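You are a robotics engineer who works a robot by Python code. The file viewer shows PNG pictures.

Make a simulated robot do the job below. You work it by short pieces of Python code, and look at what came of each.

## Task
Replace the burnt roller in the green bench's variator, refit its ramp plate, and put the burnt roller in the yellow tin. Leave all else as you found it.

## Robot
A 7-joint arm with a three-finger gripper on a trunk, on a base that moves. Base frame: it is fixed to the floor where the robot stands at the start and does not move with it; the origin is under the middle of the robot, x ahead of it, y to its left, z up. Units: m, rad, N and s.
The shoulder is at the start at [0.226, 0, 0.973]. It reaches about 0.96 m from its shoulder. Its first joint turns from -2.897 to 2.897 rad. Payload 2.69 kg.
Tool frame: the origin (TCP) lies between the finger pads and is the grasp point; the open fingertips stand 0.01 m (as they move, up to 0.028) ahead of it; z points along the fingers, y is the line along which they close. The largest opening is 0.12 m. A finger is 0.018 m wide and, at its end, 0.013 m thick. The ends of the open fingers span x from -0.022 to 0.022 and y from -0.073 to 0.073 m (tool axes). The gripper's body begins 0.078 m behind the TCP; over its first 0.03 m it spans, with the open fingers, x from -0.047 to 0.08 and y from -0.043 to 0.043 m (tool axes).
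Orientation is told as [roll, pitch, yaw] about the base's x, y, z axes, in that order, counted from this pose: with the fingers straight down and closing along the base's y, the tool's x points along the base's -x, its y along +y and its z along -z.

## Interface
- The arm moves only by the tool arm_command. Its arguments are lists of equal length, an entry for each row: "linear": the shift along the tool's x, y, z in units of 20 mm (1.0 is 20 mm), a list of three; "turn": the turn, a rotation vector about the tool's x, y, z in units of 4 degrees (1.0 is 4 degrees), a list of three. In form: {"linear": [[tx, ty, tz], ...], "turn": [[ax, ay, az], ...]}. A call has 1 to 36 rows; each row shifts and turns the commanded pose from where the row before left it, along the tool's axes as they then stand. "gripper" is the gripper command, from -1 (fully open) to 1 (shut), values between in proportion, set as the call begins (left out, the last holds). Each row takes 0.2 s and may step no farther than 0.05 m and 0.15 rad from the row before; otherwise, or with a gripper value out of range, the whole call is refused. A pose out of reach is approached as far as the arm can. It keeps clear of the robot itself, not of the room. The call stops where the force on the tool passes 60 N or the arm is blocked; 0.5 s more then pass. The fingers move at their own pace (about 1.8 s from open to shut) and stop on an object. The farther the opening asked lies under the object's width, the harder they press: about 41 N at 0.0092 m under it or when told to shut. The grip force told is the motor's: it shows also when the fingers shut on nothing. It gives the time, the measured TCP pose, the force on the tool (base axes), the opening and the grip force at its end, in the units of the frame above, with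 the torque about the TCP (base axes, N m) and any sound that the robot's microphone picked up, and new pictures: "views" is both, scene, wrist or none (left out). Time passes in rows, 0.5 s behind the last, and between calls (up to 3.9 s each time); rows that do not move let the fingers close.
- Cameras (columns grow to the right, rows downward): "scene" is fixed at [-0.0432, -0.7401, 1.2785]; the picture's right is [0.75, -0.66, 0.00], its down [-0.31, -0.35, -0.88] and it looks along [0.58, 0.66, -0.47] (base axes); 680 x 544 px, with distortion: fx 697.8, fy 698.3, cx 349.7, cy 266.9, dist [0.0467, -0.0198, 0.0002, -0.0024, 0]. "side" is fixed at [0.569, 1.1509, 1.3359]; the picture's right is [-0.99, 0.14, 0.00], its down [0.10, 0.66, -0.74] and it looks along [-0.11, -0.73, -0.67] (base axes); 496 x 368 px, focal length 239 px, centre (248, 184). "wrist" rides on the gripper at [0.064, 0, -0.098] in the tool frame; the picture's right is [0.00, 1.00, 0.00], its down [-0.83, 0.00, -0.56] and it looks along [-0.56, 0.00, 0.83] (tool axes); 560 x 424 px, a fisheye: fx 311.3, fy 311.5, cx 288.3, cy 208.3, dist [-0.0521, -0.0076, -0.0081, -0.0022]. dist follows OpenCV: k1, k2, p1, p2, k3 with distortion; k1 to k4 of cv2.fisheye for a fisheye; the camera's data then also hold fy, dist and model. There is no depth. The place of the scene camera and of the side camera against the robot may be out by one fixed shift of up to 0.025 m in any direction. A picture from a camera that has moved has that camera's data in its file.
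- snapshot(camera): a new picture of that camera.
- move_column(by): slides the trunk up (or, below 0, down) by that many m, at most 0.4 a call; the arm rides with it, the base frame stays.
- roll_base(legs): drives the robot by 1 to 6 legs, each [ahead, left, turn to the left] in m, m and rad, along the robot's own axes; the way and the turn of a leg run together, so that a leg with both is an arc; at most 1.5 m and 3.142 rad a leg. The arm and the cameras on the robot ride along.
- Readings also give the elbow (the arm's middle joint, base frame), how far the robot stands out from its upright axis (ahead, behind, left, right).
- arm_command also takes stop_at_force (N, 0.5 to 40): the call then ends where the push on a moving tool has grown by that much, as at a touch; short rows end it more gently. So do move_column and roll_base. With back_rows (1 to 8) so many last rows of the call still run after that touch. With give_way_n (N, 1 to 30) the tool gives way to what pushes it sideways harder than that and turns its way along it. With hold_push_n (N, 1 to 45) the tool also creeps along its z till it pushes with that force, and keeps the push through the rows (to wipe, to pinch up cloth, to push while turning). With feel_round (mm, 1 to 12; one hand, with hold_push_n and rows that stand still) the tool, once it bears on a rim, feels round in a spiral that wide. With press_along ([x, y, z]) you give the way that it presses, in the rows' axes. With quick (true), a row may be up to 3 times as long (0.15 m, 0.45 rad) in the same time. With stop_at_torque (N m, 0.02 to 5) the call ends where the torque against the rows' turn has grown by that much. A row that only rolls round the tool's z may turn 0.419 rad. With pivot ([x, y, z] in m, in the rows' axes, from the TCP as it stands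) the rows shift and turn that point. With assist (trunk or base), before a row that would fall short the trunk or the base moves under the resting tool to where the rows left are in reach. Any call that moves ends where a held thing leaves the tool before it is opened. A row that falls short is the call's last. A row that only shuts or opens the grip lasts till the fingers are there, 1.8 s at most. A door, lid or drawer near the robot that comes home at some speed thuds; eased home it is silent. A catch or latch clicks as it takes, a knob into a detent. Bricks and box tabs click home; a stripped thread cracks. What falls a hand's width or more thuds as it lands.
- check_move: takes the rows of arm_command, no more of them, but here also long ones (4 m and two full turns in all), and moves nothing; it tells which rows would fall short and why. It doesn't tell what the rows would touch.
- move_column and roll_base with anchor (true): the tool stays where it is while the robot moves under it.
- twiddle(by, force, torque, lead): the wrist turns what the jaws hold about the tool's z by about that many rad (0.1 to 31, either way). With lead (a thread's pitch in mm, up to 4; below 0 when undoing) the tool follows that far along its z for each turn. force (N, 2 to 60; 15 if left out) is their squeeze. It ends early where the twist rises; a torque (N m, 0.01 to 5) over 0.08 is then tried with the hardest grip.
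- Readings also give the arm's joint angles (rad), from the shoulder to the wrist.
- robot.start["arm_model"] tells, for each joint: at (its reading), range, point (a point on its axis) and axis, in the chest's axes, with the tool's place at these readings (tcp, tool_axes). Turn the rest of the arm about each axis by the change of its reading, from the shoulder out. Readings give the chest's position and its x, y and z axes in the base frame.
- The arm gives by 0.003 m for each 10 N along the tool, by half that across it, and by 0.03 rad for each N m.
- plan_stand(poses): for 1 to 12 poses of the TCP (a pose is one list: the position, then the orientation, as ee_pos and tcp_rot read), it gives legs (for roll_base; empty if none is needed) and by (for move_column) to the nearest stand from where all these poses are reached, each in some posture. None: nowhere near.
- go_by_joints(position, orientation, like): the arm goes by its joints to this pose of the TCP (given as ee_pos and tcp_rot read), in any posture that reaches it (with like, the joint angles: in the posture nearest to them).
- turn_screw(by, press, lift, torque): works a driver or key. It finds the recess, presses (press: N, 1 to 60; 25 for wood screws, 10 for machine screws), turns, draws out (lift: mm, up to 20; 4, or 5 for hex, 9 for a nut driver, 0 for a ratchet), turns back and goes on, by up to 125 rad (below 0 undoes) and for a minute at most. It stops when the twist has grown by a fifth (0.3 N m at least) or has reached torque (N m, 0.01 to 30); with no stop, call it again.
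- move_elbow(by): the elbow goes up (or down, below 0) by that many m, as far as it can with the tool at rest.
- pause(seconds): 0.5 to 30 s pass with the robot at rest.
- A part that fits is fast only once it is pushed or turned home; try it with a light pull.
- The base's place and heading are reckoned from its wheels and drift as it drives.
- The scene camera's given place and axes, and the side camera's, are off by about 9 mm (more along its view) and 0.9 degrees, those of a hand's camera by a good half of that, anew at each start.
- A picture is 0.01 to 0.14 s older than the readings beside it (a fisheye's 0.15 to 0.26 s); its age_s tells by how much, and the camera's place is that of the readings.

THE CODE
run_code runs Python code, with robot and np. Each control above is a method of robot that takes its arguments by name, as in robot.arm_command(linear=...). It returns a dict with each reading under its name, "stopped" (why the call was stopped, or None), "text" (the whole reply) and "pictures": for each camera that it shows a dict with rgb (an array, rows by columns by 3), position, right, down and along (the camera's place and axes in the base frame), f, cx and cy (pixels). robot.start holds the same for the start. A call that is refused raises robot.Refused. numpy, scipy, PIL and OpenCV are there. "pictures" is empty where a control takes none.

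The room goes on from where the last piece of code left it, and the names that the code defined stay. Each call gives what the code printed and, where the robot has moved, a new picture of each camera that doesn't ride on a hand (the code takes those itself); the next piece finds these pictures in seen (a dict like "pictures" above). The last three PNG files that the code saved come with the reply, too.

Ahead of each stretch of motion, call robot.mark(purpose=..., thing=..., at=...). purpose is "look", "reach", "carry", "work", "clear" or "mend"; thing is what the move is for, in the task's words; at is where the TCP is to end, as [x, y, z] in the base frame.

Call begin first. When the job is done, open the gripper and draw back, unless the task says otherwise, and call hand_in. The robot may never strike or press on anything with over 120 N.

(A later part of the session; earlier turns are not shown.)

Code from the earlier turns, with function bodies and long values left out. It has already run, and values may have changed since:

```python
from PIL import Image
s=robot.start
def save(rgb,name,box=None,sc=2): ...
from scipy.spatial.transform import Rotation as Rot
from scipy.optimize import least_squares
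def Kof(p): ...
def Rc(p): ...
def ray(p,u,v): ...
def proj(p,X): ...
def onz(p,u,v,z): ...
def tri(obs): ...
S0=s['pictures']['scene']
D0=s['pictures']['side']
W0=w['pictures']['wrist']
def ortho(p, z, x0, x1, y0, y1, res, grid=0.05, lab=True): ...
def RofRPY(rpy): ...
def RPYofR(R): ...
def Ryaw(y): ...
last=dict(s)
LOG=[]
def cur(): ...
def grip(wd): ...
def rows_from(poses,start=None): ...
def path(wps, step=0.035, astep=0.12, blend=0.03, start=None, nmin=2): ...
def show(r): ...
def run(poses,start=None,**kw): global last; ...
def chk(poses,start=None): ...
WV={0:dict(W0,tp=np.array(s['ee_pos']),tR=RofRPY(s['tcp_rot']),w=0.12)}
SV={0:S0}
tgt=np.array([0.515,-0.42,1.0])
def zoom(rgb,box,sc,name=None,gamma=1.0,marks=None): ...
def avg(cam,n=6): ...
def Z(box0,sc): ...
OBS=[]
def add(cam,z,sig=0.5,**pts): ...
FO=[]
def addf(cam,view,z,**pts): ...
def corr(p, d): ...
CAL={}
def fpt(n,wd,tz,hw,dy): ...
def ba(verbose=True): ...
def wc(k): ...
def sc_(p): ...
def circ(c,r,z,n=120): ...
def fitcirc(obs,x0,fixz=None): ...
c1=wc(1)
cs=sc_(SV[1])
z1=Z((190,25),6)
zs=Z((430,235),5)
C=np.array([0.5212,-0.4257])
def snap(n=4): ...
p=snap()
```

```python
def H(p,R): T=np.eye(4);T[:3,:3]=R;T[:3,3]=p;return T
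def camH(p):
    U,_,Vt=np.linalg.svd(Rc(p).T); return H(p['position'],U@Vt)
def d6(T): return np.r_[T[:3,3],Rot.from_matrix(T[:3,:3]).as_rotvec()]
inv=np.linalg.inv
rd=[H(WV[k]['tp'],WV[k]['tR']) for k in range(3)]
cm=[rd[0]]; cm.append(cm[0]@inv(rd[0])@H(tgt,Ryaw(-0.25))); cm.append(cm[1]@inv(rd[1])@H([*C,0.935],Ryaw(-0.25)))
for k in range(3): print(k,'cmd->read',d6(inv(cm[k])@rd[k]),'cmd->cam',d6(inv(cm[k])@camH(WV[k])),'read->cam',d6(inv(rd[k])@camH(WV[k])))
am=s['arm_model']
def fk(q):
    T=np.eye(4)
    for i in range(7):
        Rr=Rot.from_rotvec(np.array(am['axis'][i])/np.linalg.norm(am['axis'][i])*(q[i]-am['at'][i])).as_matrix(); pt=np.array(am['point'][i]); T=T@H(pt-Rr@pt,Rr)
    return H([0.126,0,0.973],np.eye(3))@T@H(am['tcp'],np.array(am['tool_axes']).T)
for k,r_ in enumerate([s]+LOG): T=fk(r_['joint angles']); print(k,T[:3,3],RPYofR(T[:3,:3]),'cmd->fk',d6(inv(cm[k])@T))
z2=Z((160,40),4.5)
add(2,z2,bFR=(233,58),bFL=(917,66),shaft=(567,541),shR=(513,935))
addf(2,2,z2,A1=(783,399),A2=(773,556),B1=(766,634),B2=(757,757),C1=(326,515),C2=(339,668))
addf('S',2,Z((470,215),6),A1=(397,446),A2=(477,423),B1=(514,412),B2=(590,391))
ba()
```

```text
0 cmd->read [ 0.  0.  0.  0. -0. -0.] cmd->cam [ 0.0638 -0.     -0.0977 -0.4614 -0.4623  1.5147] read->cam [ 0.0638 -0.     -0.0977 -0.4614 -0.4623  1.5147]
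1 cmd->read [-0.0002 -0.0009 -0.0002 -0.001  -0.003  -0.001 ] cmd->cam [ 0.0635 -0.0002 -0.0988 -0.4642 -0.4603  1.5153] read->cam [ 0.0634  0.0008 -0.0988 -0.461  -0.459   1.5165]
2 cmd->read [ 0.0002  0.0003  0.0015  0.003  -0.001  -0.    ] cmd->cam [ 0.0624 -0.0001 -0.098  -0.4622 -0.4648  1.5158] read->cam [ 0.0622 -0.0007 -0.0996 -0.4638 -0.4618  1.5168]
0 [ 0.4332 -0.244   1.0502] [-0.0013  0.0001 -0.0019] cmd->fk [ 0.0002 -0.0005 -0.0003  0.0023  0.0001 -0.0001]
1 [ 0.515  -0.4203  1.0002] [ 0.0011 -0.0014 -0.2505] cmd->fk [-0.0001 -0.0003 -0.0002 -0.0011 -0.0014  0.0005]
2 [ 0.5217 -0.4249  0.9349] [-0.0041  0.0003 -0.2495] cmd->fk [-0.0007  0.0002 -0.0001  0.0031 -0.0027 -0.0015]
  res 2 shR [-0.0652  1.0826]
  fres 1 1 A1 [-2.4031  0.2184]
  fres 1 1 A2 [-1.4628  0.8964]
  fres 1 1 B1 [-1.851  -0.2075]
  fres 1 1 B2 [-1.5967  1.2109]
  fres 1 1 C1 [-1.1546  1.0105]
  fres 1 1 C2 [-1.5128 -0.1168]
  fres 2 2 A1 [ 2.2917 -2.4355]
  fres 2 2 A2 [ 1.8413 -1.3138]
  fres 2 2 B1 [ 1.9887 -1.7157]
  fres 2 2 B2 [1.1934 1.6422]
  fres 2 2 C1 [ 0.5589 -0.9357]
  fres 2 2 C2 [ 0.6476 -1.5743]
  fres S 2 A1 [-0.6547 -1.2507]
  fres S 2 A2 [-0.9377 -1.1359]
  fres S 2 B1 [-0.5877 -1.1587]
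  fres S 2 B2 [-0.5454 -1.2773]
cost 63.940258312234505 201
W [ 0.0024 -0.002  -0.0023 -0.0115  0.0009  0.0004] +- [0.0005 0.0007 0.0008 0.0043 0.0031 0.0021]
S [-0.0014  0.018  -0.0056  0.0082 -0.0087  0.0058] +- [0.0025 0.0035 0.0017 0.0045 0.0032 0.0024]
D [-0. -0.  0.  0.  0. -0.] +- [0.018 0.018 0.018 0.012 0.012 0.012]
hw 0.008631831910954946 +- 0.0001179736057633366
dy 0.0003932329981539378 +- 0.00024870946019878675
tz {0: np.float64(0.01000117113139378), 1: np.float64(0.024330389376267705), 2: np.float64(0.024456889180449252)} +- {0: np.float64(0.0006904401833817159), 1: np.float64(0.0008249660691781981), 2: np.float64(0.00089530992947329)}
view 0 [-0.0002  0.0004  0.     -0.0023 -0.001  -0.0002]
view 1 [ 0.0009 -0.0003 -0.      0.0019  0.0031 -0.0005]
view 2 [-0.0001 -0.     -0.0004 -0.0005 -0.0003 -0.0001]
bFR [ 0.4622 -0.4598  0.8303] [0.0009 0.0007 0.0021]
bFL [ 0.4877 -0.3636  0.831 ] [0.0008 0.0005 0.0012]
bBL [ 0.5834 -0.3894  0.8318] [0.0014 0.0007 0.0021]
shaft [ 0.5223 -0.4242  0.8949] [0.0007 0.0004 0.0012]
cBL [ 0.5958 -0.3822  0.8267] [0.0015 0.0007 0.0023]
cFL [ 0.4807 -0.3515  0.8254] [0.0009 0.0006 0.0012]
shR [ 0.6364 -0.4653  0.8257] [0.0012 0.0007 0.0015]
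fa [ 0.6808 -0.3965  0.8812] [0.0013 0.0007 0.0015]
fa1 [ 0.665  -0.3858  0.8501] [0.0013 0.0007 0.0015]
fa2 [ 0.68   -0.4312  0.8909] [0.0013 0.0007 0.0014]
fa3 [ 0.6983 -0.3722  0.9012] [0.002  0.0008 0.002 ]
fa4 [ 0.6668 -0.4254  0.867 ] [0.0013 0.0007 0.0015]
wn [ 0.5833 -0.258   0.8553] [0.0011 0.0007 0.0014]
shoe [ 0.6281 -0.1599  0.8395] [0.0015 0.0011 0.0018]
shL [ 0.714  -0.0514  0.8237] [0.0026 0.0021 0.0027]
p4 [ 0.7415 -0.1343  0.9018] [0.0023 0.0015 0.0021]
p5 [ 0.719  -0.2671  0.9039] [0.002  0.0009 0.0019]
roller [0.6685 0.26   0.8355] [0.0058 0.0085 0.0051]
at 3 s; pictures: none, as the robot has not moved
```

```python
th=np.radians(33.8)
M0=H([0.064,0,-0.098],np.array([[0,1,0],[-np.cos(th),0,-np.sin(th)],[-np.sin(th),0,np.cos(th)]]).T)
def E(d): return H(d[:3],Rot.from_rotvec(d[3:6]).as_matrix())
def est(r):
    T=fk(r['joint angles']); T[:3,3]+=CH
    return T@E(0.3*d6(inv(T)@H(r['ee_pos'],RofRPY(r['tcp_rot']))))
CH=np.zeros(3)
for k,r_ in enumerate([s]+LOG): WV[k]['T']=est(r_)
def mkcam(p,T):
    q=dict(p); q['position']=T[:3,3]; q['right'],q['down'],q['along']=T[:3,:3].T; return q
def ba(verbose=True,pts=True):
    cnt={}
    for o in OBS: cnt.setdefault(o[1],[]).append(o)
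    names=[n for n in cnt if len(cnt[n])>1]
    views=sorted({o[0] for o in OBS if not isinstance(o[0],str)}|{f[1] for f in FO}); fv=sorted({f[1] for f in FO})
    raw=lambda c: S0 if c=='S' else D0 if c=='D' else WV[c]
    X0=[tri([(raw(o[0]),o[2],o[3]) for o in cnt[n]])[0] for n in names]
    def unpack(x):
        d=dict(W=x[:6],S=x[6:12],D=x[12:18],hw=x[18],dy=x[19]); i=20
        d['tz']={v:float(x[i+j]) for j,v in enumerate(fv)}; i+=len(fv)
        d['v']={v:x[i+6*j:i+6*j+6] for j,v in enumerate(views)}; i+=6*len(views)
        d['X']={n:x[i+3*j:i+3*j+3] for j,n in enumerate(names)}; return d
    byc={}
    for o in OBS:
        if o[1] in names: byc.setdefault(o[0],[]).append(o)
    def res(x,rep=False):
        d=unpack(x); cams={'S':corr(S0,d['S']),'D':corr(D0,d['D'])}; TT={}; M=M0@E(d['W'])
        for v in views: TT[v]=WV[v]['T']@E(d['v'][v]); cams[v]=mkcam(WV[v],TT[v]@M)
        r=[]
        for c,os_ in byc.items():
            e=proj(cams[c],[d['X'][o[1]] for o in os_])-[o[2:4] for o in os_]; r+=list((e/np.array([[o[4]] for o in os_])).ravel())
            if rep:
                for o,ee in zip(os_,e):
                    if np.linalg.norm(ee)>1: print('  res',c,o[1],ee)
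        for c,vw,n,u,v in FO:
            P=TT[vw][:3,3]+TT[vw][:3,:3]@fpt(n,WV[vw]['w'],d['tz'][vw],d['hw'],d['dy'])
            e=proj(cams[c],P)[0]-[u,v]; r+=list(e/0.8)
            if rep and np.linalg.norm(e)>1.3: print('  fres',c,vw,n,e)
        r+=list(d['W']/([0.004]*3+[0.007]*3))+list(d['S']/([0.018]*3+[0.012]*3))+list(d['D']/([0.018]*3+[0.012]*3))
        r+=[(d['hw']-0.009)/0.001,d['dy']/0.0007,(d['tz'][0]-0.010)/0.001]
        for v in views: r+=list(d['v'][v]/([0.0004]*3+[0.0013]*3))
        return np.array(r)
    x0=np.r_[np.zeros(18),0.009,0,[0.02]*len(fv),np.zeros(6*len(views)),np.ravel(X0)]
    o=least_squares(res,x0,x_scale=0.001,loss='soft_l1',f_scale=2); d=unpack(o.x); sd=unpack(np.sqrt(np.diag(np.linalg.inv(o.jac.T@o.jac))))
    CAL.update(d)
    if verbose:
        res(o.x,True); print('cost',o.cost,len(o.fun))
        for k in('W','S','D','hw','dy'): print(k,np.round(d[k],4),'+-',np.round(sd[k],4))
        print('tz',{v:(WV[v]['w'],round(z,4)) for v,z in d['tz'].items()})
        for v in views: print('view',v,d['v'][v])
        for n in names:
            if pts is True or n in pts: print(n,d['X'][n],sd['X'][n])
ba()
def TT(k): return WV[k]['T']@E(CAL['v'].get(k,np.zeros(6)))
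def wc(k): return mkcam(WV[k],TT(k)@M0@E(CAL['W']))
def wt(k): return mkcam(WV[k],M0@E(CAL['W']))   # camera in the tool's frame
print(TT(2)[:3,3],RPYofR(TT(2)[:3,:3]))
c1=wc(1);c2=wc(2);cs=sc_(SV[1])
print('disc',fitcirc([(c1,[z1(*a) for a in[(540,219),(350,262),(220,380),(157,540),(190,725),(330,877),(530,932),(800,825),(914,590),(880,430)]]),(cs,[zs(*a) for a in[(610,296),(480,328),(436,375),(470,460),(580,520),(720,540),(880,500),(913,440),(860,365)]])],[0.52,-0.425,0.047,0.88]))
print('hub',fitcirc([(c2,[z2(*a) for a in[(438,523),(699,520),(568,637),(568,403)]]),(cs,[zs(*a) for a in[(601,362),(752,368),(676,401),(630,390),(725,393)]])],[0.52,-0.425,0.015,0.89]))
```

```text
res 2 shR [-0.4533  0.9617]
  fres S 1 A2 [-1.629   0.2379]
  fres S 1 B2 [-1.3007 -0.0953]
  fres 2 2 B2 [-0.5599  1.957 ]
cost 40.578452391218676 201
W [ 0.0022 -0.0011 -0.002  -0.0052  0.0045 -0.0046] +- [0.0005 0.0007 0.001  0.0039 0.0031 0.002 ]
S [-0.0017  0.0156 -0.0095  0.004  -0.0098  0.0117] +- [0.0025 0.0035 0.0026 0.0044 0.0033 0.0027]
D [-0. -0.  0.  0.  0.  0.] +- [0.018 0.018 0.018 0.012 0.012 0.012]
hw 0.0087 +- 0.0001
dy 0.0006 +- 0.0002
tz {0: (0.12, 0.0101), 1: (0.0702, 0.0258), 2: (0.0441, 0.029)}
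view 0 [-0.0003 -0.     -0.0001  0.0006 -0.0023  0.0005]
view 1 [ 0.0002  0.001   0.0003 -0.0011  0.0038 -0.0013]
view 2 [ 0.     -0.0012 -0.0002  0.0008 -0.0007  0.0003]
bFR [ 0.4608 -0.4605  0.8284] [0.0008 0.0009 0.0022]
bFL [ 0.4863 -0.3637  0.8291] [0.0007 0.0007 0.0014]
bBL [ 0.5829 -0.3899  0.8288] [0.0013 0.0009 0.0023]
shaft [ 0.5218 -0.4246  0.8928] [0.0006 0.0006 0.0014]
cBL [ 0.5954 -0.3826  0.8236] [0.0015 0.0009 0.0024]
cFL [ 0.4795 -0.3516  0.8233] [0.0008 0.0007 0.0015]
shR [ 0.6363 -0.4659  0.8222] [0.0012 0.001  0.0017]
fa [ 0.6812 -0.3971  0.8779] [0.0014 0.0009 0.0017]
fa1 [ 0.6651 -0.3863  0.8468] [0.0013 0.0009 0.0017]
fa2 [ 0.6804 -0.432   0.8877] [0.0013 0.0009 0.0016]
fa3 [ 0.6992 -0.3727  0.8977] [0.0021 0.0009 0.0021]
fa4 [ 0.6669 -0.4261  0.8637] [0.0013 0.0009 0.0017]
wn [ 0.583  -0.2578  0.8527] [0.0011 0.0008 0.0016]
shoe [ 0.6281 -0.159   0.8364] [0.0015 0.0012 0.002 ]
shL [ 0.7148 -0.0495  0.8198] [0.0026 0.0021 0.0028]
p4 [ 0.743  -0.1331  0.8982] [0.0023 0.0015 0.0022]
p5 [ 0.7201 -0.2669  0.9004] [0.002 0.001 0.002]
roller [0.6675 0.261  0.8336] [0.0058 0.0086 0.0053]
[ 0.5212 -0.4259  0.9346] [-0.0049  0.0001 -0.2502]
disc (array([ 0.5219, -0.4251,  0.0481,  0.8765]), np.float64(0.0005467539491685708))
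hub (array([ 0.5219, -0.4243,  0.015 ,  0.888 ]), np.float64(0.0005094806028214392))
at 3 s; pictures: none, as the robot has not moved
```

```python
def cur():
    T=est(last); return T[:3,3].copy(),T[:3,:3].copy()
def snap(n=4):
    p=avg('wrist',n); p['tp'],p['tR']=cur(); p['T']=est(last); p['w']=last['gripper_width']
    k=len(WV); WV[k]=p; SV[k]=avg('scene',n); print('view',k,p['tp'],RPYofR(p['tR'])); return p
def hold(n=1,**kw):
    global last
    r=robot.arm_command(linear=[[0,0,0]]*n,turn=[[0,0,0]]*n,**kw); last=r; LOG.append({k:v for k,v in r.items() if k!='pictures'}); show(r); return r
C=np.array([0.5218,-0.4246])
st=(TT(2)[:3,3],TT(2)[:3,:3])
r=run(path([([*C,0.9077],Ryaw(-0.25))],step=0.015,start=st),start=st)
print(cur()[0],RPYofR(cur()[1]))
r=hold(3,gripper=grip(0.019))
p=snap(); zoom(p['rgb'],(160,40,420,290),4.5,'a.png',0.7); zoom(SV[3]['rgb'],(470,215,660,395),6,'b.png',0.6)
```

```text
pos [0.5214, -0.4239, 0.9076] rot [-0.004, 0.002, -0.249] F [-0.9, -0.4, -0.8] T [0.02, -0.01, -0.01] w 0.0441 ff 0.1 stop None
 q [0.108, 1.817, 1.361, 1.635, 1.306, 1.752, 1.597] elbow [0.5688, -0.0724, 1.0703] chest [0.1265, 0.0019, 0.9723]
{"joints allow a turn about the tool's z of": [1.396, -4.712]}
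[ 0.5222 -0.4238  0.9082] [-0.0053  0.0012 -0.2493]
pos [0.5212, -0.4242, 0.9078] rot [-0.001, 0.003, -0.251] F [-0.7, -1.5, 0.0] T [-0.02, 0.02, 0.02] w 0.0287 ff 36.0 stop None
 q [0.113, 1.819, 1.363, 1.63, 1.304, 1.758, 1.597] elbow [0.5656, -0.0724, 1.0706] chest [0.1264, 0.0018, 0.9723]
{'mean force': [-0.37, -1.31, 0.06], "joints allow a turn about the tool's z of": [1.396, -4.712]}
view 3 [ 0.5218 -0.424   0.9085] [ 0.0004  0.0023 -0.25  ]
at 5 s; pictures: scene, side, a.png, b.png
```

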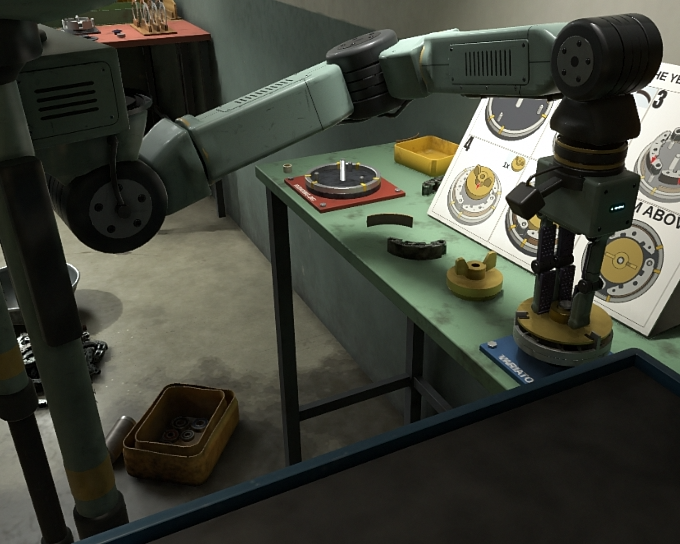

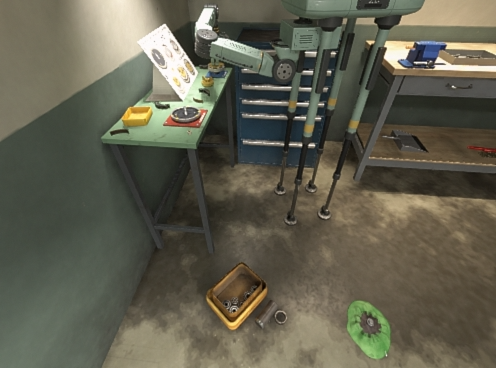

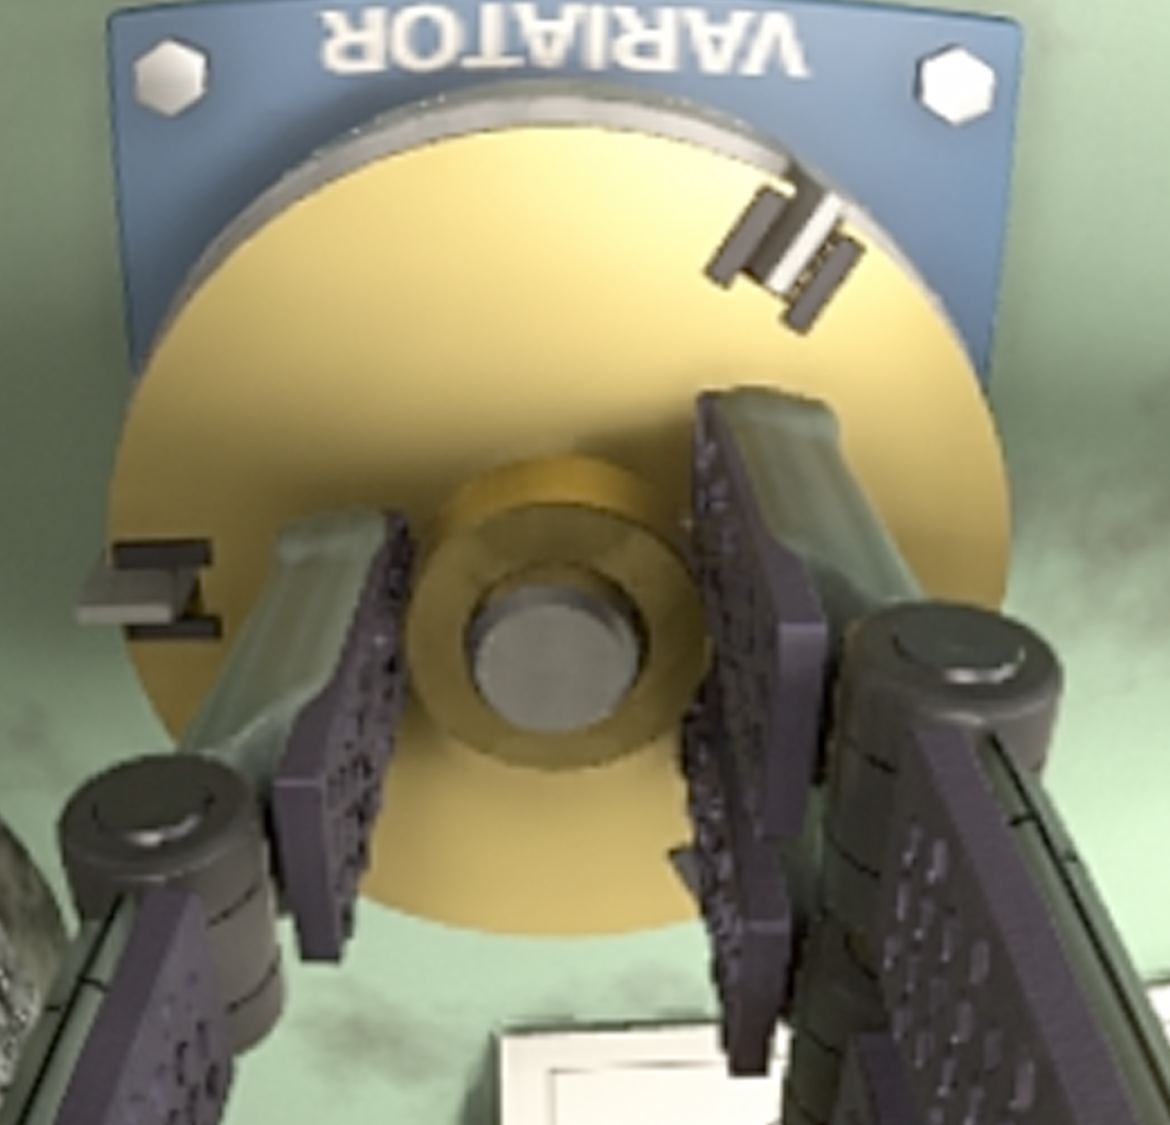

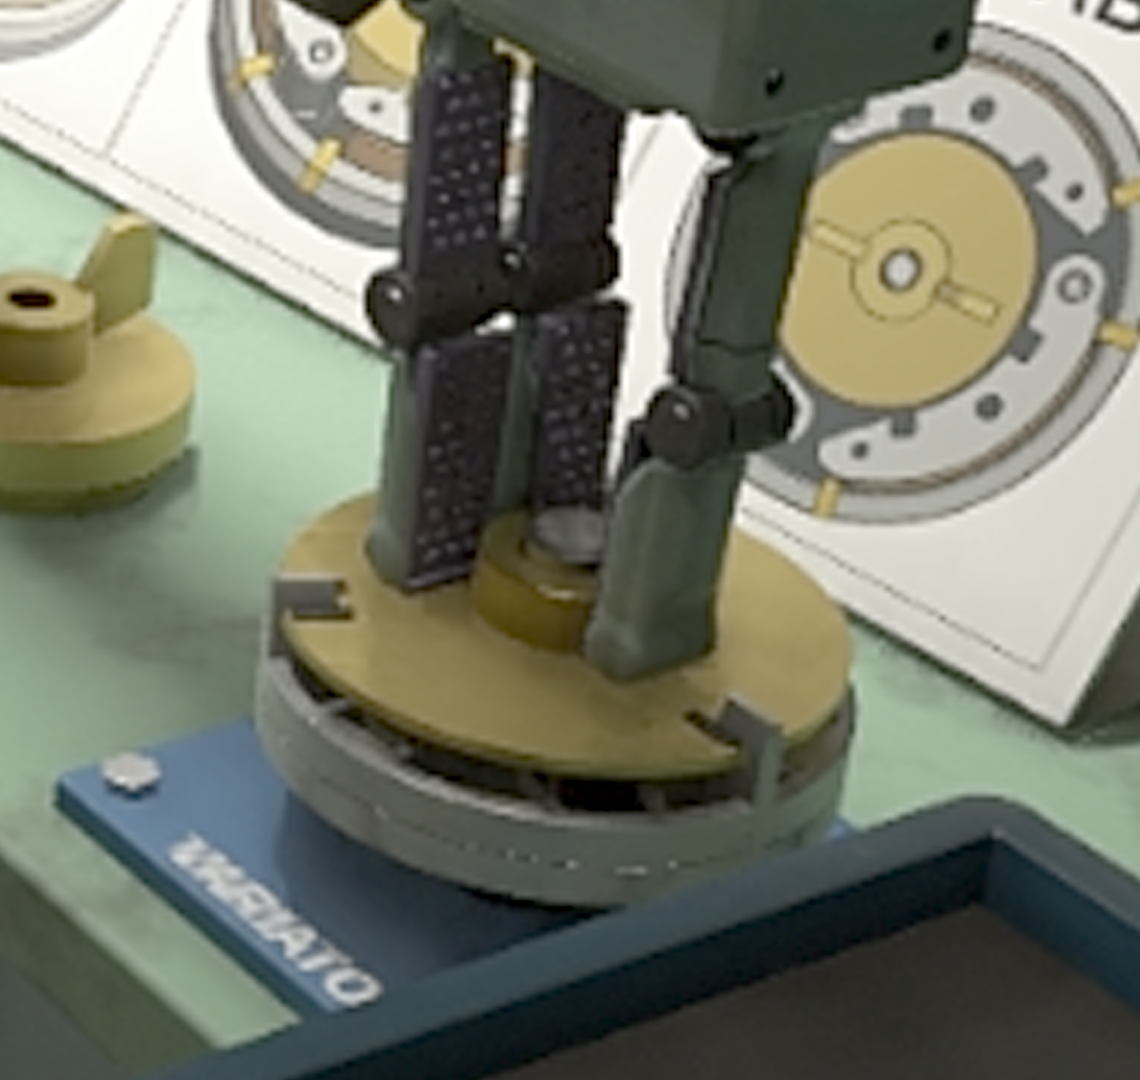

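```python
T_PLATE=est(last).copy(); Q_PLATE=list(last['joint angles'])
D1=avg('side',6)
zoom(D1['rgb'],(90,10,250,160),7,'a.png',0.8)
zoom(D1['rgb'],(200,0,360,180),6,'b.png',0.6)
zoom(W0['rgb'],(0,0,240,130),5,'c.png',0.6)
```

```text
at 5 s; pictures: a.png, b.png, c.png
```

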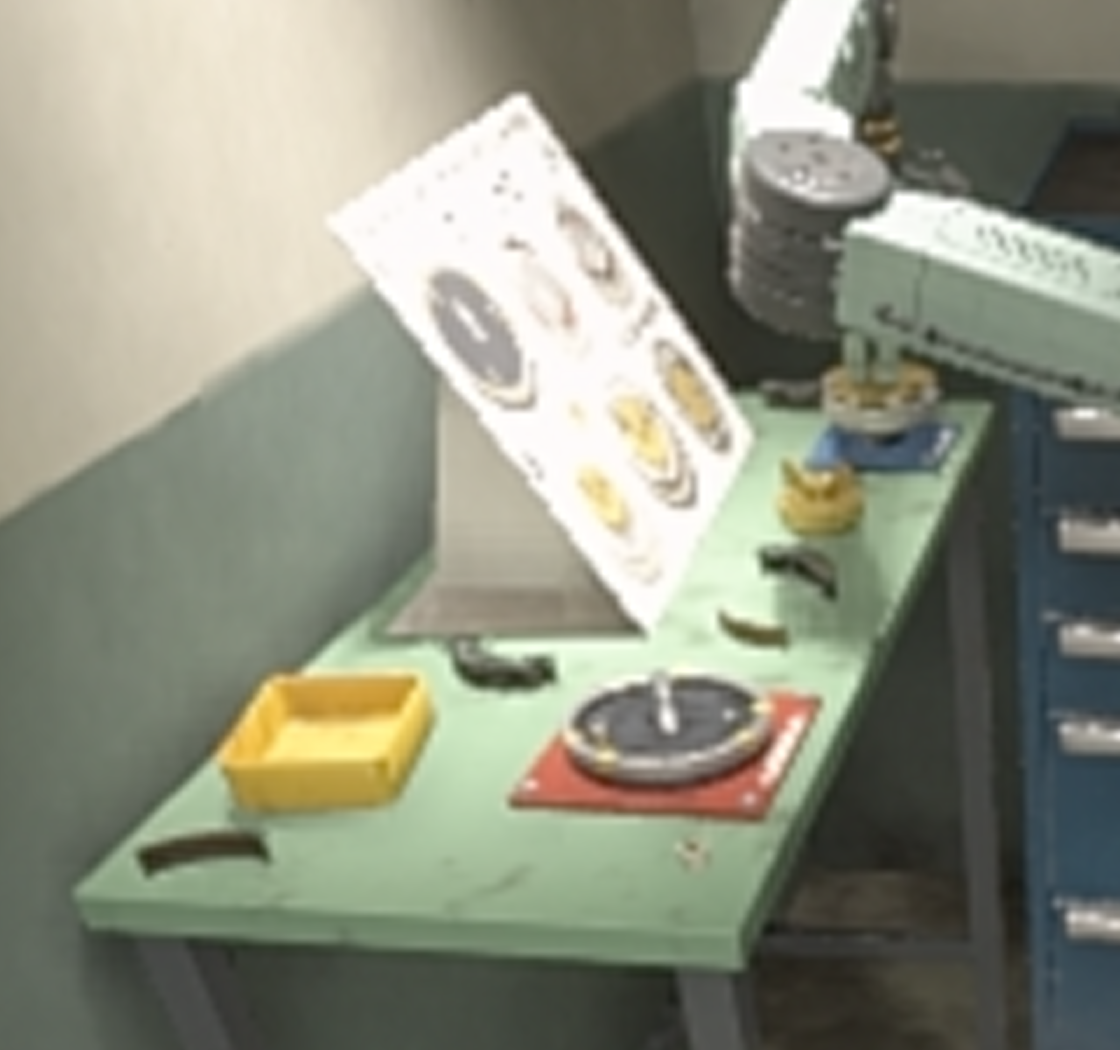

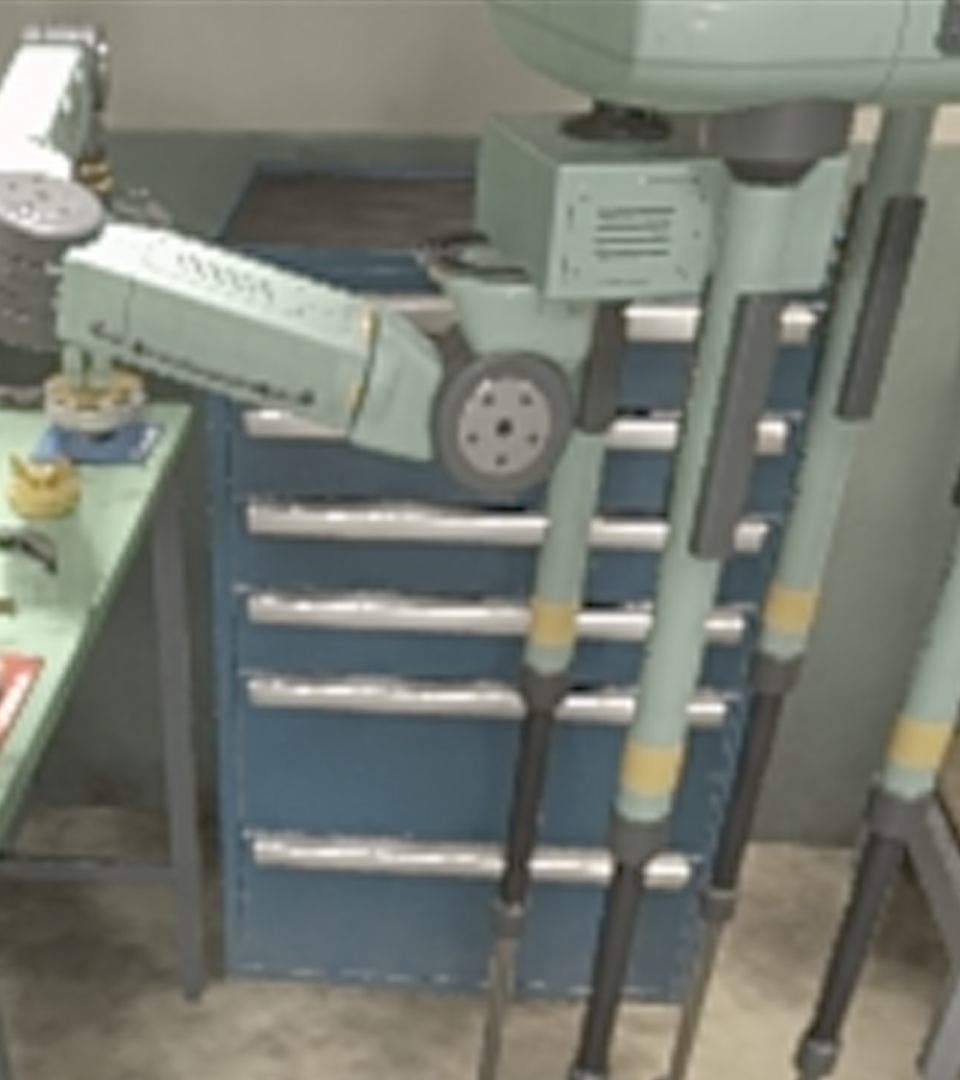

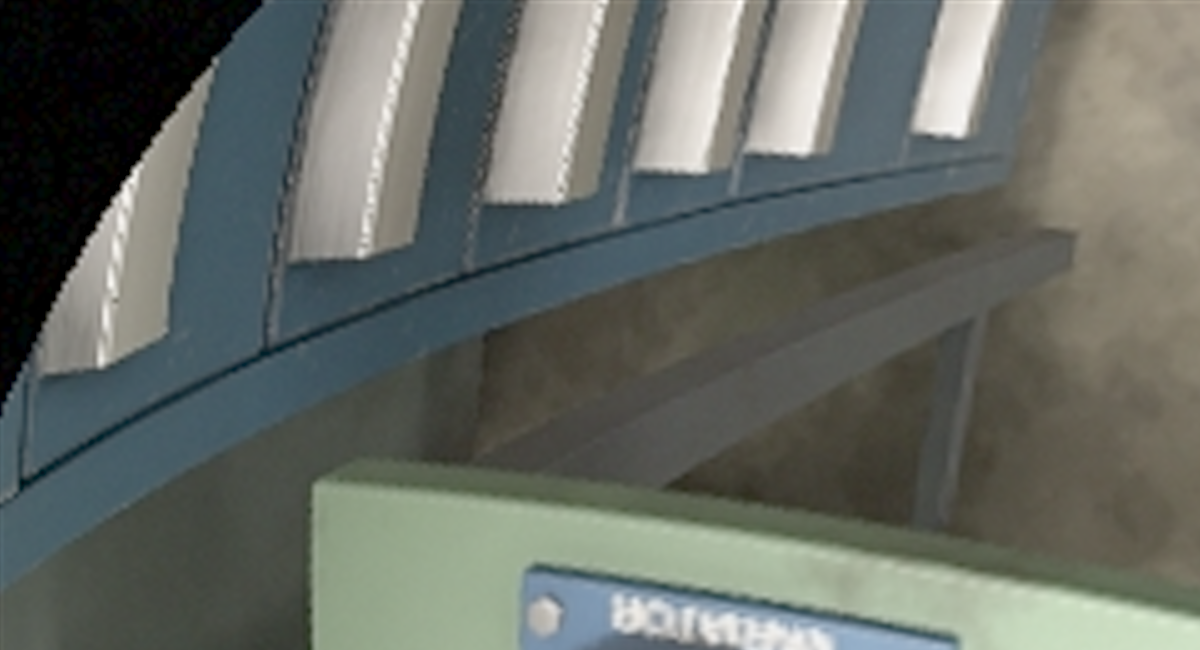

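```python
zd=Z((90,10),7); zs2=Z((240,120),5)
add('D',zd,0.6,shL=(648,633),shTL=(327,220),roller=(691,846),jFL=(764,812),jFR=(822,697),benchFL=(741,931),jpin=(660,679),benchFR=(992,403),cFL=(936,466),jb=(748,798))
add('S',zs2,0.6,jFL=(219,294),jFR=(402,451),benchFL=(74,225),jpin=(509,194),jb=(250,288))
add('S',lambda x,y:(x,y),1.0,shTL=(513,34))
add(0,Z((0,0),5),0.7,benchFR=(313,481))
add(1,lambda x,y:(x/2-.25,y/2-.25),0.8,benchFR=(266,86))
add(3,z2,bFR=(170,77),bFL=(957,86),shaft=(555,667),shR=(499,1036))
addf(3,3,z2,A1=(699,396),C1=(404,514))
addf('S',3,Z((470,215),6),A1=(411,592))
ba()
cs=sc_(SV[1]); cd=corr(D1,CAL['D'])
o,d=ray(cs,636,349)
for z in np.arange(0.94,1.06,0.01):
    X=o+d*(z-o[2])/d[2]; X2=onz(cs,400,434,z)
    print(round(z,3),X,X2,(proj(cd,X)[0]-[200,0])*6,(proj(cd,X2)[0]-[200,0])*6,proj(wc(0),[X[0],X[1],0.0])[0]*5)
print('cab foot',onz(wc(0),1008/5,183/5,0),onz(cd,200+226/6,975/6,0))
```

```text
res 2 shR [-0.4039  1.0198]
  fres S 1 A2 [-1.6033  0.263 ]
  fres 2 2 B2 [-0.8121  2.1693]
cost 50.48432090704967 257
W [ 0.0021 -0.0014 -0.0015 -0.0074  0.0054 -0.0047] +- [0.0004 0.0007 0.0009 0.0035 0.0026 0.0019]
S [-0.0009  0.0151 -0.0072  0.0039 -0.0103  0.01  ] +- [0.0024 0.003  0.0021 0.0036 0.0031 0.0024]
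D [ 0.0002  0.0011  0.0028 -0.0143  0.01    0.0058] +- [0.0074 0.0106 0.0111 0.0067 0.0071 0.0091]
hw 0.0086 +- 0.0001
dy 0.0004 +- 0.0002
tz {0: (0.12, 0.01), 1: (0.0702, 0.0255), 2: (0.0441, 0.0286), 3: (0.0287, 0.0284)}
view 0 [-0.0003 -0.     -0.0001  0.0006 -0.0022  0.0005]
view 1 [ 0.0003  0.0017  0.0001 -0.0011  0.0044 -0.0015]
view 2 [-0.     -0.0005 -0.0005  0.0006 -0.0005  0.0003]
view 3 [ 0.     -0.0004  0.0004  0.     -0.0004  0.    ]
bFR [ 0.4613 -0.4598  0.829 ] [0.0006 0.0007 0.0021]
bFL [ 0.4868 -0.3632  0.8298] [0.0006 0.0005 0.0014]
bBL [ 0.5832 -0.3893  0.8295] [0.0012 0.0007 0.0022]
shaft [ 0.5222 -0.4239  0.8936] [0.0005 0.0004 0.0013]
cBL [ 0.5956 -0.382   0.8243] [0.0014 0.0007 0.0024]
cFL [ 0.48   -0.3512  0.824 ] [0.0007 0.0005 0.0014]
shR [ 0.6365 -0.465   0.8231] [0.0011 0.0006 0.0016]
fa [ 0.6809 -0.3964  0.8788] [0.0013 0.0007 0.0016]
fa1 [ 0.6649 -0.3856  0.8477] [0.0012 0.0007 0.0016]
fa2 [ 0.6801 -0.4312  0.8885] [0.0012 0.0007 0.0015]
fa3 [ 0.6989 -0.3721  0.8985] [0.002  0.0007 0.002 ]
fa4 [ 0.6668 -0.4253  0.8646] [0.0012 0.0007 0.0016]
wn [ 0.5831 -0.2575  0.8534] [0.001  0.0007 0.0015]
shoe [ 0.6282 -0.1589  0.837 ] [0.0014 0.0011 0.0018]
shL [ 0.7142 -0.05    0.821 ] [0.0023 0.0019 0.0023]
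p4 [ 0.7426 -0.1331  0.8989] [0.0022 0.0015 0.002 ]
p5 [ 0.7197 -0.2667  0.9012] [0.0019 0.0009 0.0019]
roller [0.6725 0.2682 0.8301] [0.0032 0.0046 0.0031]
shTL [ 0.861  -0.0774  1.0808] [0.0046 0.0038 0.0025]
jFL [0.6327 0.2239 0.8245] [0.0034 0.0046 0.003 ]
jFR [0.5934 0.0714 0.8227] [0.0031 0.0039 0.0027]
benchFL [0.6479 0.3392 0.8167] [0.0036 0.0053 0.0033]
jpin [0.6911 0.1309 0.8713] [0.0035 0.0042 0.0028]
benchFR [ 0.4139 -0.5463  0.8138] [0.001  0.0021 0.0033]
jb [0.6399 0.2143 0.8278] [0.0034 0.0046 0.003 ]
0.94 [ 0.4313 -0.5431  0.94  ] [ 0.2165 -0.4876  0.94  ] [168.8299 279.6893] [379.5638 285.7383] [1029.256   228.7687]
0.95 [ 0.4166 -0.5494  0.95  ] [ 0.2083 -0.4956  0.95  ] [181.7267 266.9413] [386.1938 272.6774] [1020.3705  211.3304]
0.96 [ 0.4018 -0.5557  0.96  ] [ 0.2001 -0.5036  0.96  ] [194.6337 254.1831] [392.8249 259.6143] [1011.5329  193.9868]
0.97 [ 0.3871 -0.562   0.97  ] [ 0.1919 -0.5116  0.97  ] [207.551  241.4148] [399.4571 246.549 ] [1002.7477  176.7463]
0.98 [ 0.3724 -0.5683  0.98  ] [ 0.1837 -0.5195  0.98  ] [220.4786 228.6363] [406.0904 233.4815] [994.019  159.6174]
0.99 [ 0.3576 -0.5746  0.99  ] [ 0.1755 -0.5275  0.99  ] [233.4165 215.8476] [412.7248 220.4119] [985.3511 142.6083]
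1.0 [ 0.3429 -0.5808  1.    ] [ 0.1673 -0.5355  1.    ] [246.3647 203.0488] [419.3604 207.34  ] [976.7481 125.7272]
1.01 [ 0.3282 -0.5871  1.01  ] [ 0.1591 -0.5435  1.01  ] [259.3232 190.2397] [425.997 194.266] [968.2142 108.9822]
1.02 [ 0.3134 -0.5934  1.02  ] [ 0.1509 -0.5514  1.02  ] [272.292  177.4204] [432.6347 181.1899] [959.7533  92.3811]
1.03 [ 0.2987 -0.5997  1.03  ] [ 0.1427 -0.5594  1.03  ] [285.2713 164.5909] [439.2736 168.1115] [951.3695  75.9318]
1.04 [ 0.2839 -0.606   1.04  ] [ 0.1345 -0.5674  1.04  ] [298.2608 151.7512] [445.9135 155.0309] [943.0666  59.6419]
1.05 [ 0.2692 -0.6123  1.05  ] [ 0.1263 -0.5753  1.05  ] [311.2608 138.9012] [452.5546 141.9482] [934.8484  43.5189]
1.06 [ 0.2545 -0.6185  1.06  ] [ 0.1181 -0.5833  1.06  ] [324.2711 126.0409] [459.1968 128.8633] [926.7186  27.5699]
cab foot [ 0.3926 -0.5581  0.    ] [ 0.3943 -0.5596  0.    ]
at 5 s; pictures: none, as the robot has not moved
```

```python
PARK=np.array([0.28,-0.625])
p0,Rr=cur()
chk(path([([p0[0],p0[1],1.06],Ryaw(-0.25)),([*PARK,1.06],Ryaw(-0.25)),([*PARK,0.98],Ryaw(-0.25))]))
robot.mark(purpose='carry',thing='ramp plate',at=[*PARK,0.99])
r=run(path([(p0+[0,0,0.045],Rr)],step=0.005),stop_at_force=12)
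p=snap(); zoom(p['rgb'],(160,40,420,290),4.5,'a.png',0.7); zoom(SV[4]['rgb'],(470,215,660,395),6,'b.png',0.6)
```

```text
17 every row is in reach
pos [0.5221, -0.4243, 0.9513] rot [0.001, 0.003, -0.251] F [0.5, 0.1, -2.1] T [-0.01, 0.0, -0.02] w 0.0287 ff 35.6 stop None
 q [0.129, 1.876, 1.314, 1.566, 1.253, 1.819, 1.616] elbow [0.5592, -0.0755, 1.0895] chest [0.1265, 0.0018, 0.9723]
{"joints allow a turn about the tool's z of": [1.396, -4.712]}
view 4 [ 0.5218 -0.4235  0.9522] [ 0.0016  0.0037 -0.2497]
at 8 s; pictures: scene, side, a.png, b.png
```

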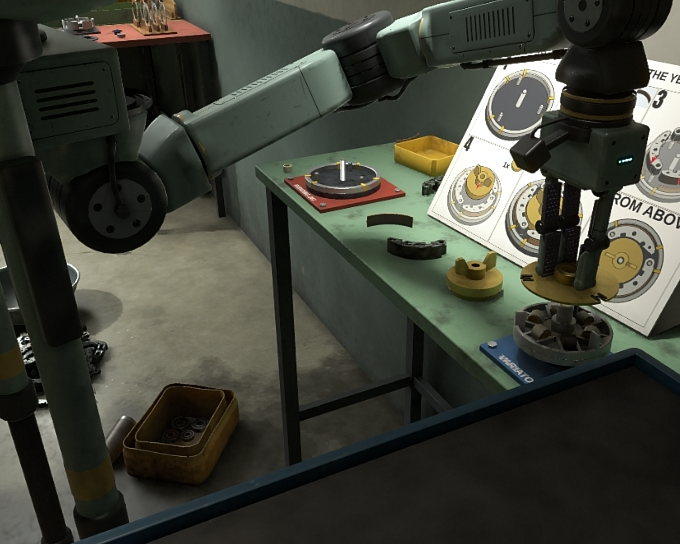

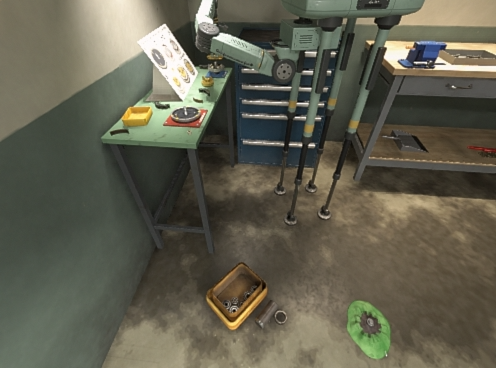

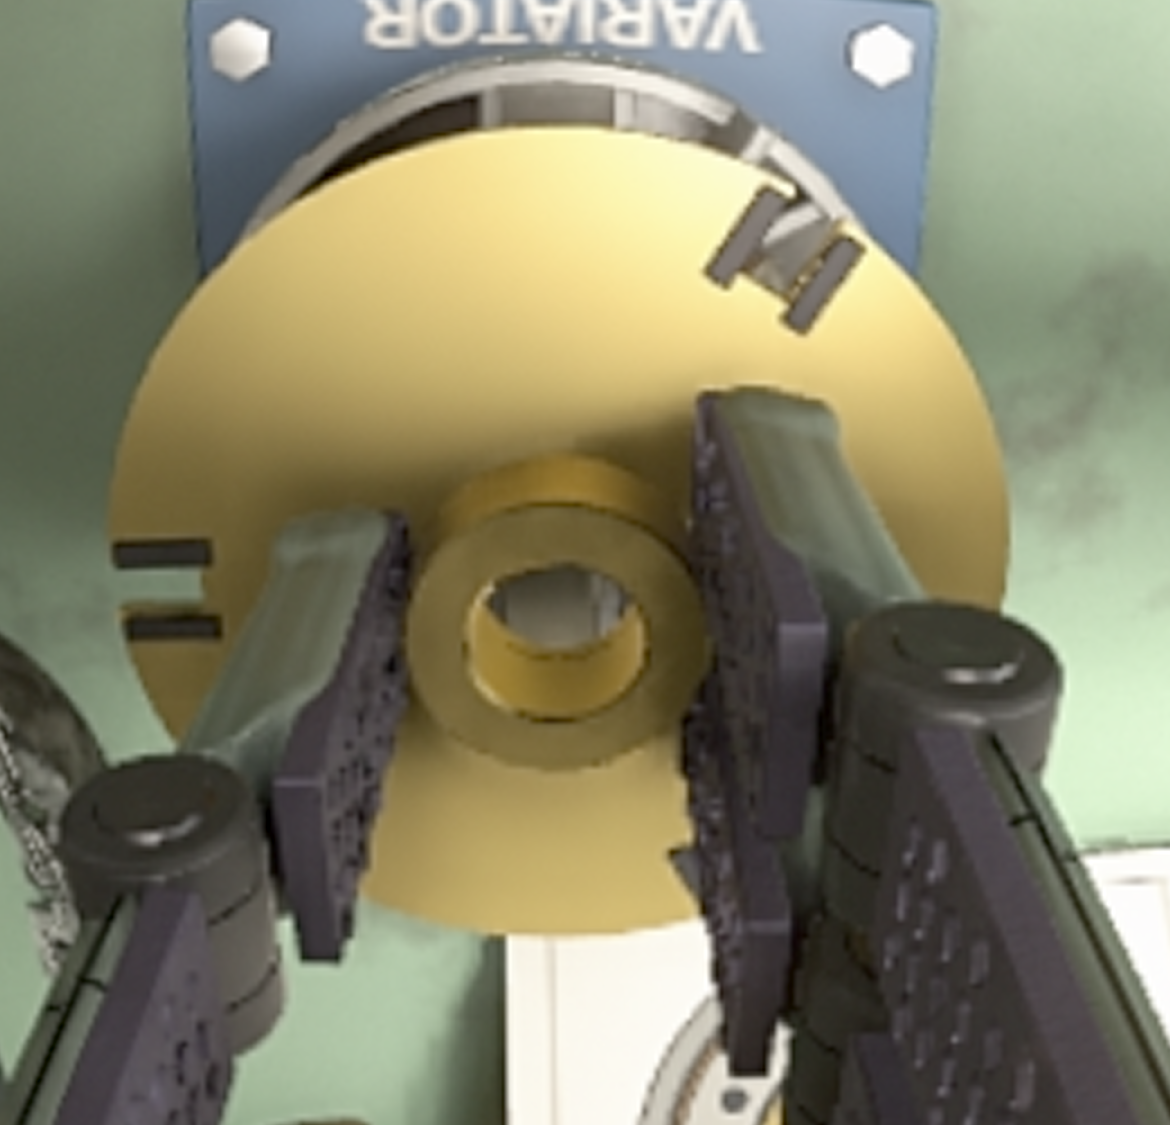

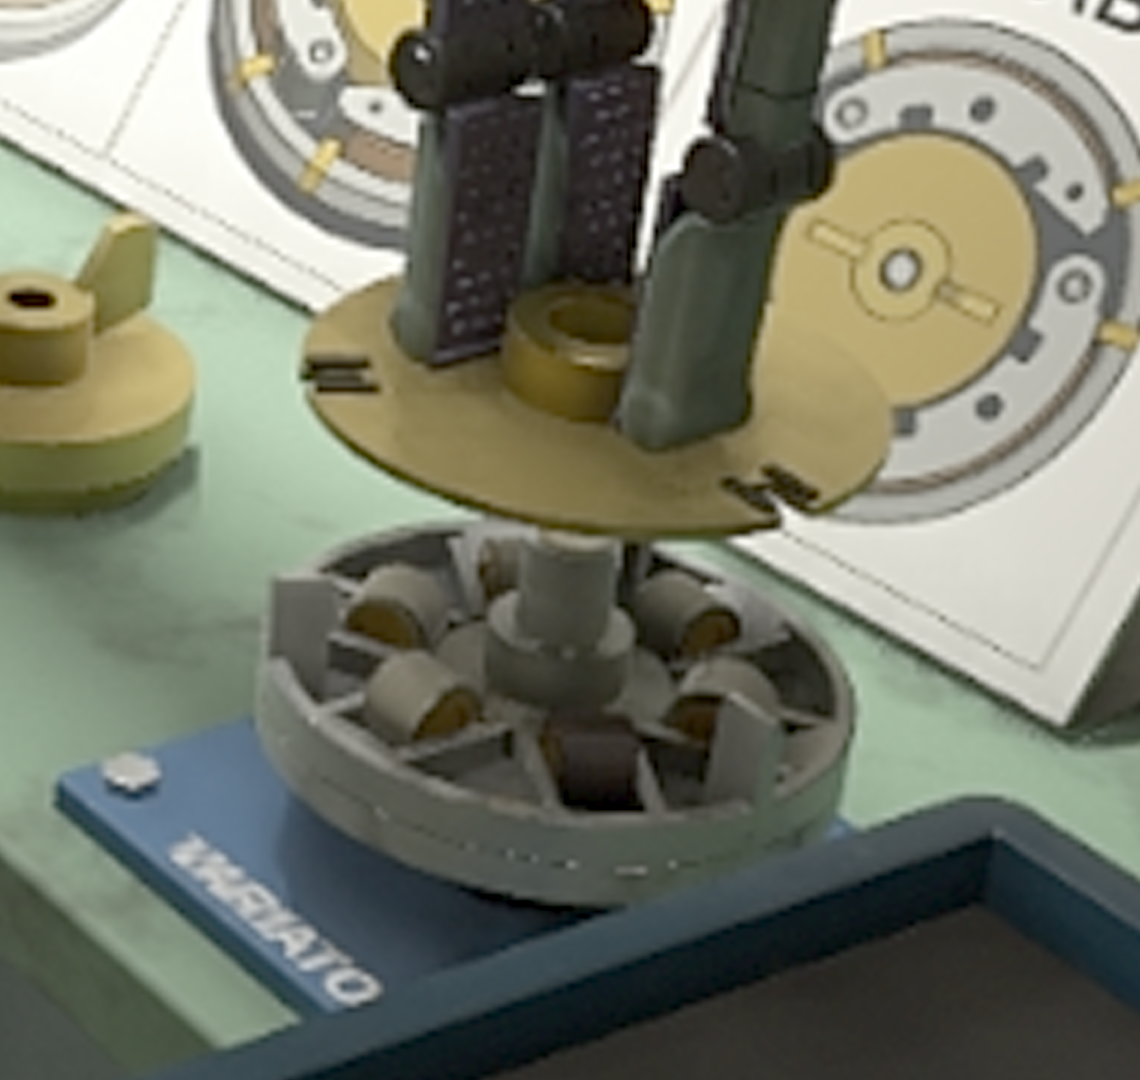

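```python
p0,Rr=cur()
r=run(path([([0.50,-0.44,1.05],Rr),([*PARK,1.055],Rr),([*PARK,1.018],Rr)],step=0.035,blend=0.035))
p=snap(); save(p['rgb'],'a.png'); zoom(SV[5]['rgb'],(400,300,680,544),4,'b.png',0.5)
```

```text
pos [0.2803, -0.6255, 1.0179] rot [0.001, 0.002, -0.251] F [0.5, 0.5, 0.0] T [-0.01, -0.01, 0.01] w 0.0188 ff 0.1 stop stopped in row 14: the held thing left the tool; the commanded pose is now the measured one
 q [1.031, 2.004, 1.506, 0.822, 1.281, 1.908, 1.473] elbow [0.3604, -0.2966, 1.1247] chest [0.1266, 0.0019, 0.9723]
{"joints allow a turn about the tool's z of": [1.396, -4.538], 'stopped in row 14': 'the held thing left the tool; the commanded pose is now the measured one'}
view 5 [ 0.2807 -0.6253  1.0184] [ 0.0019  0.0022 -0.2491]
at 11 s; pictures: scene, side, a.png, b.png
```

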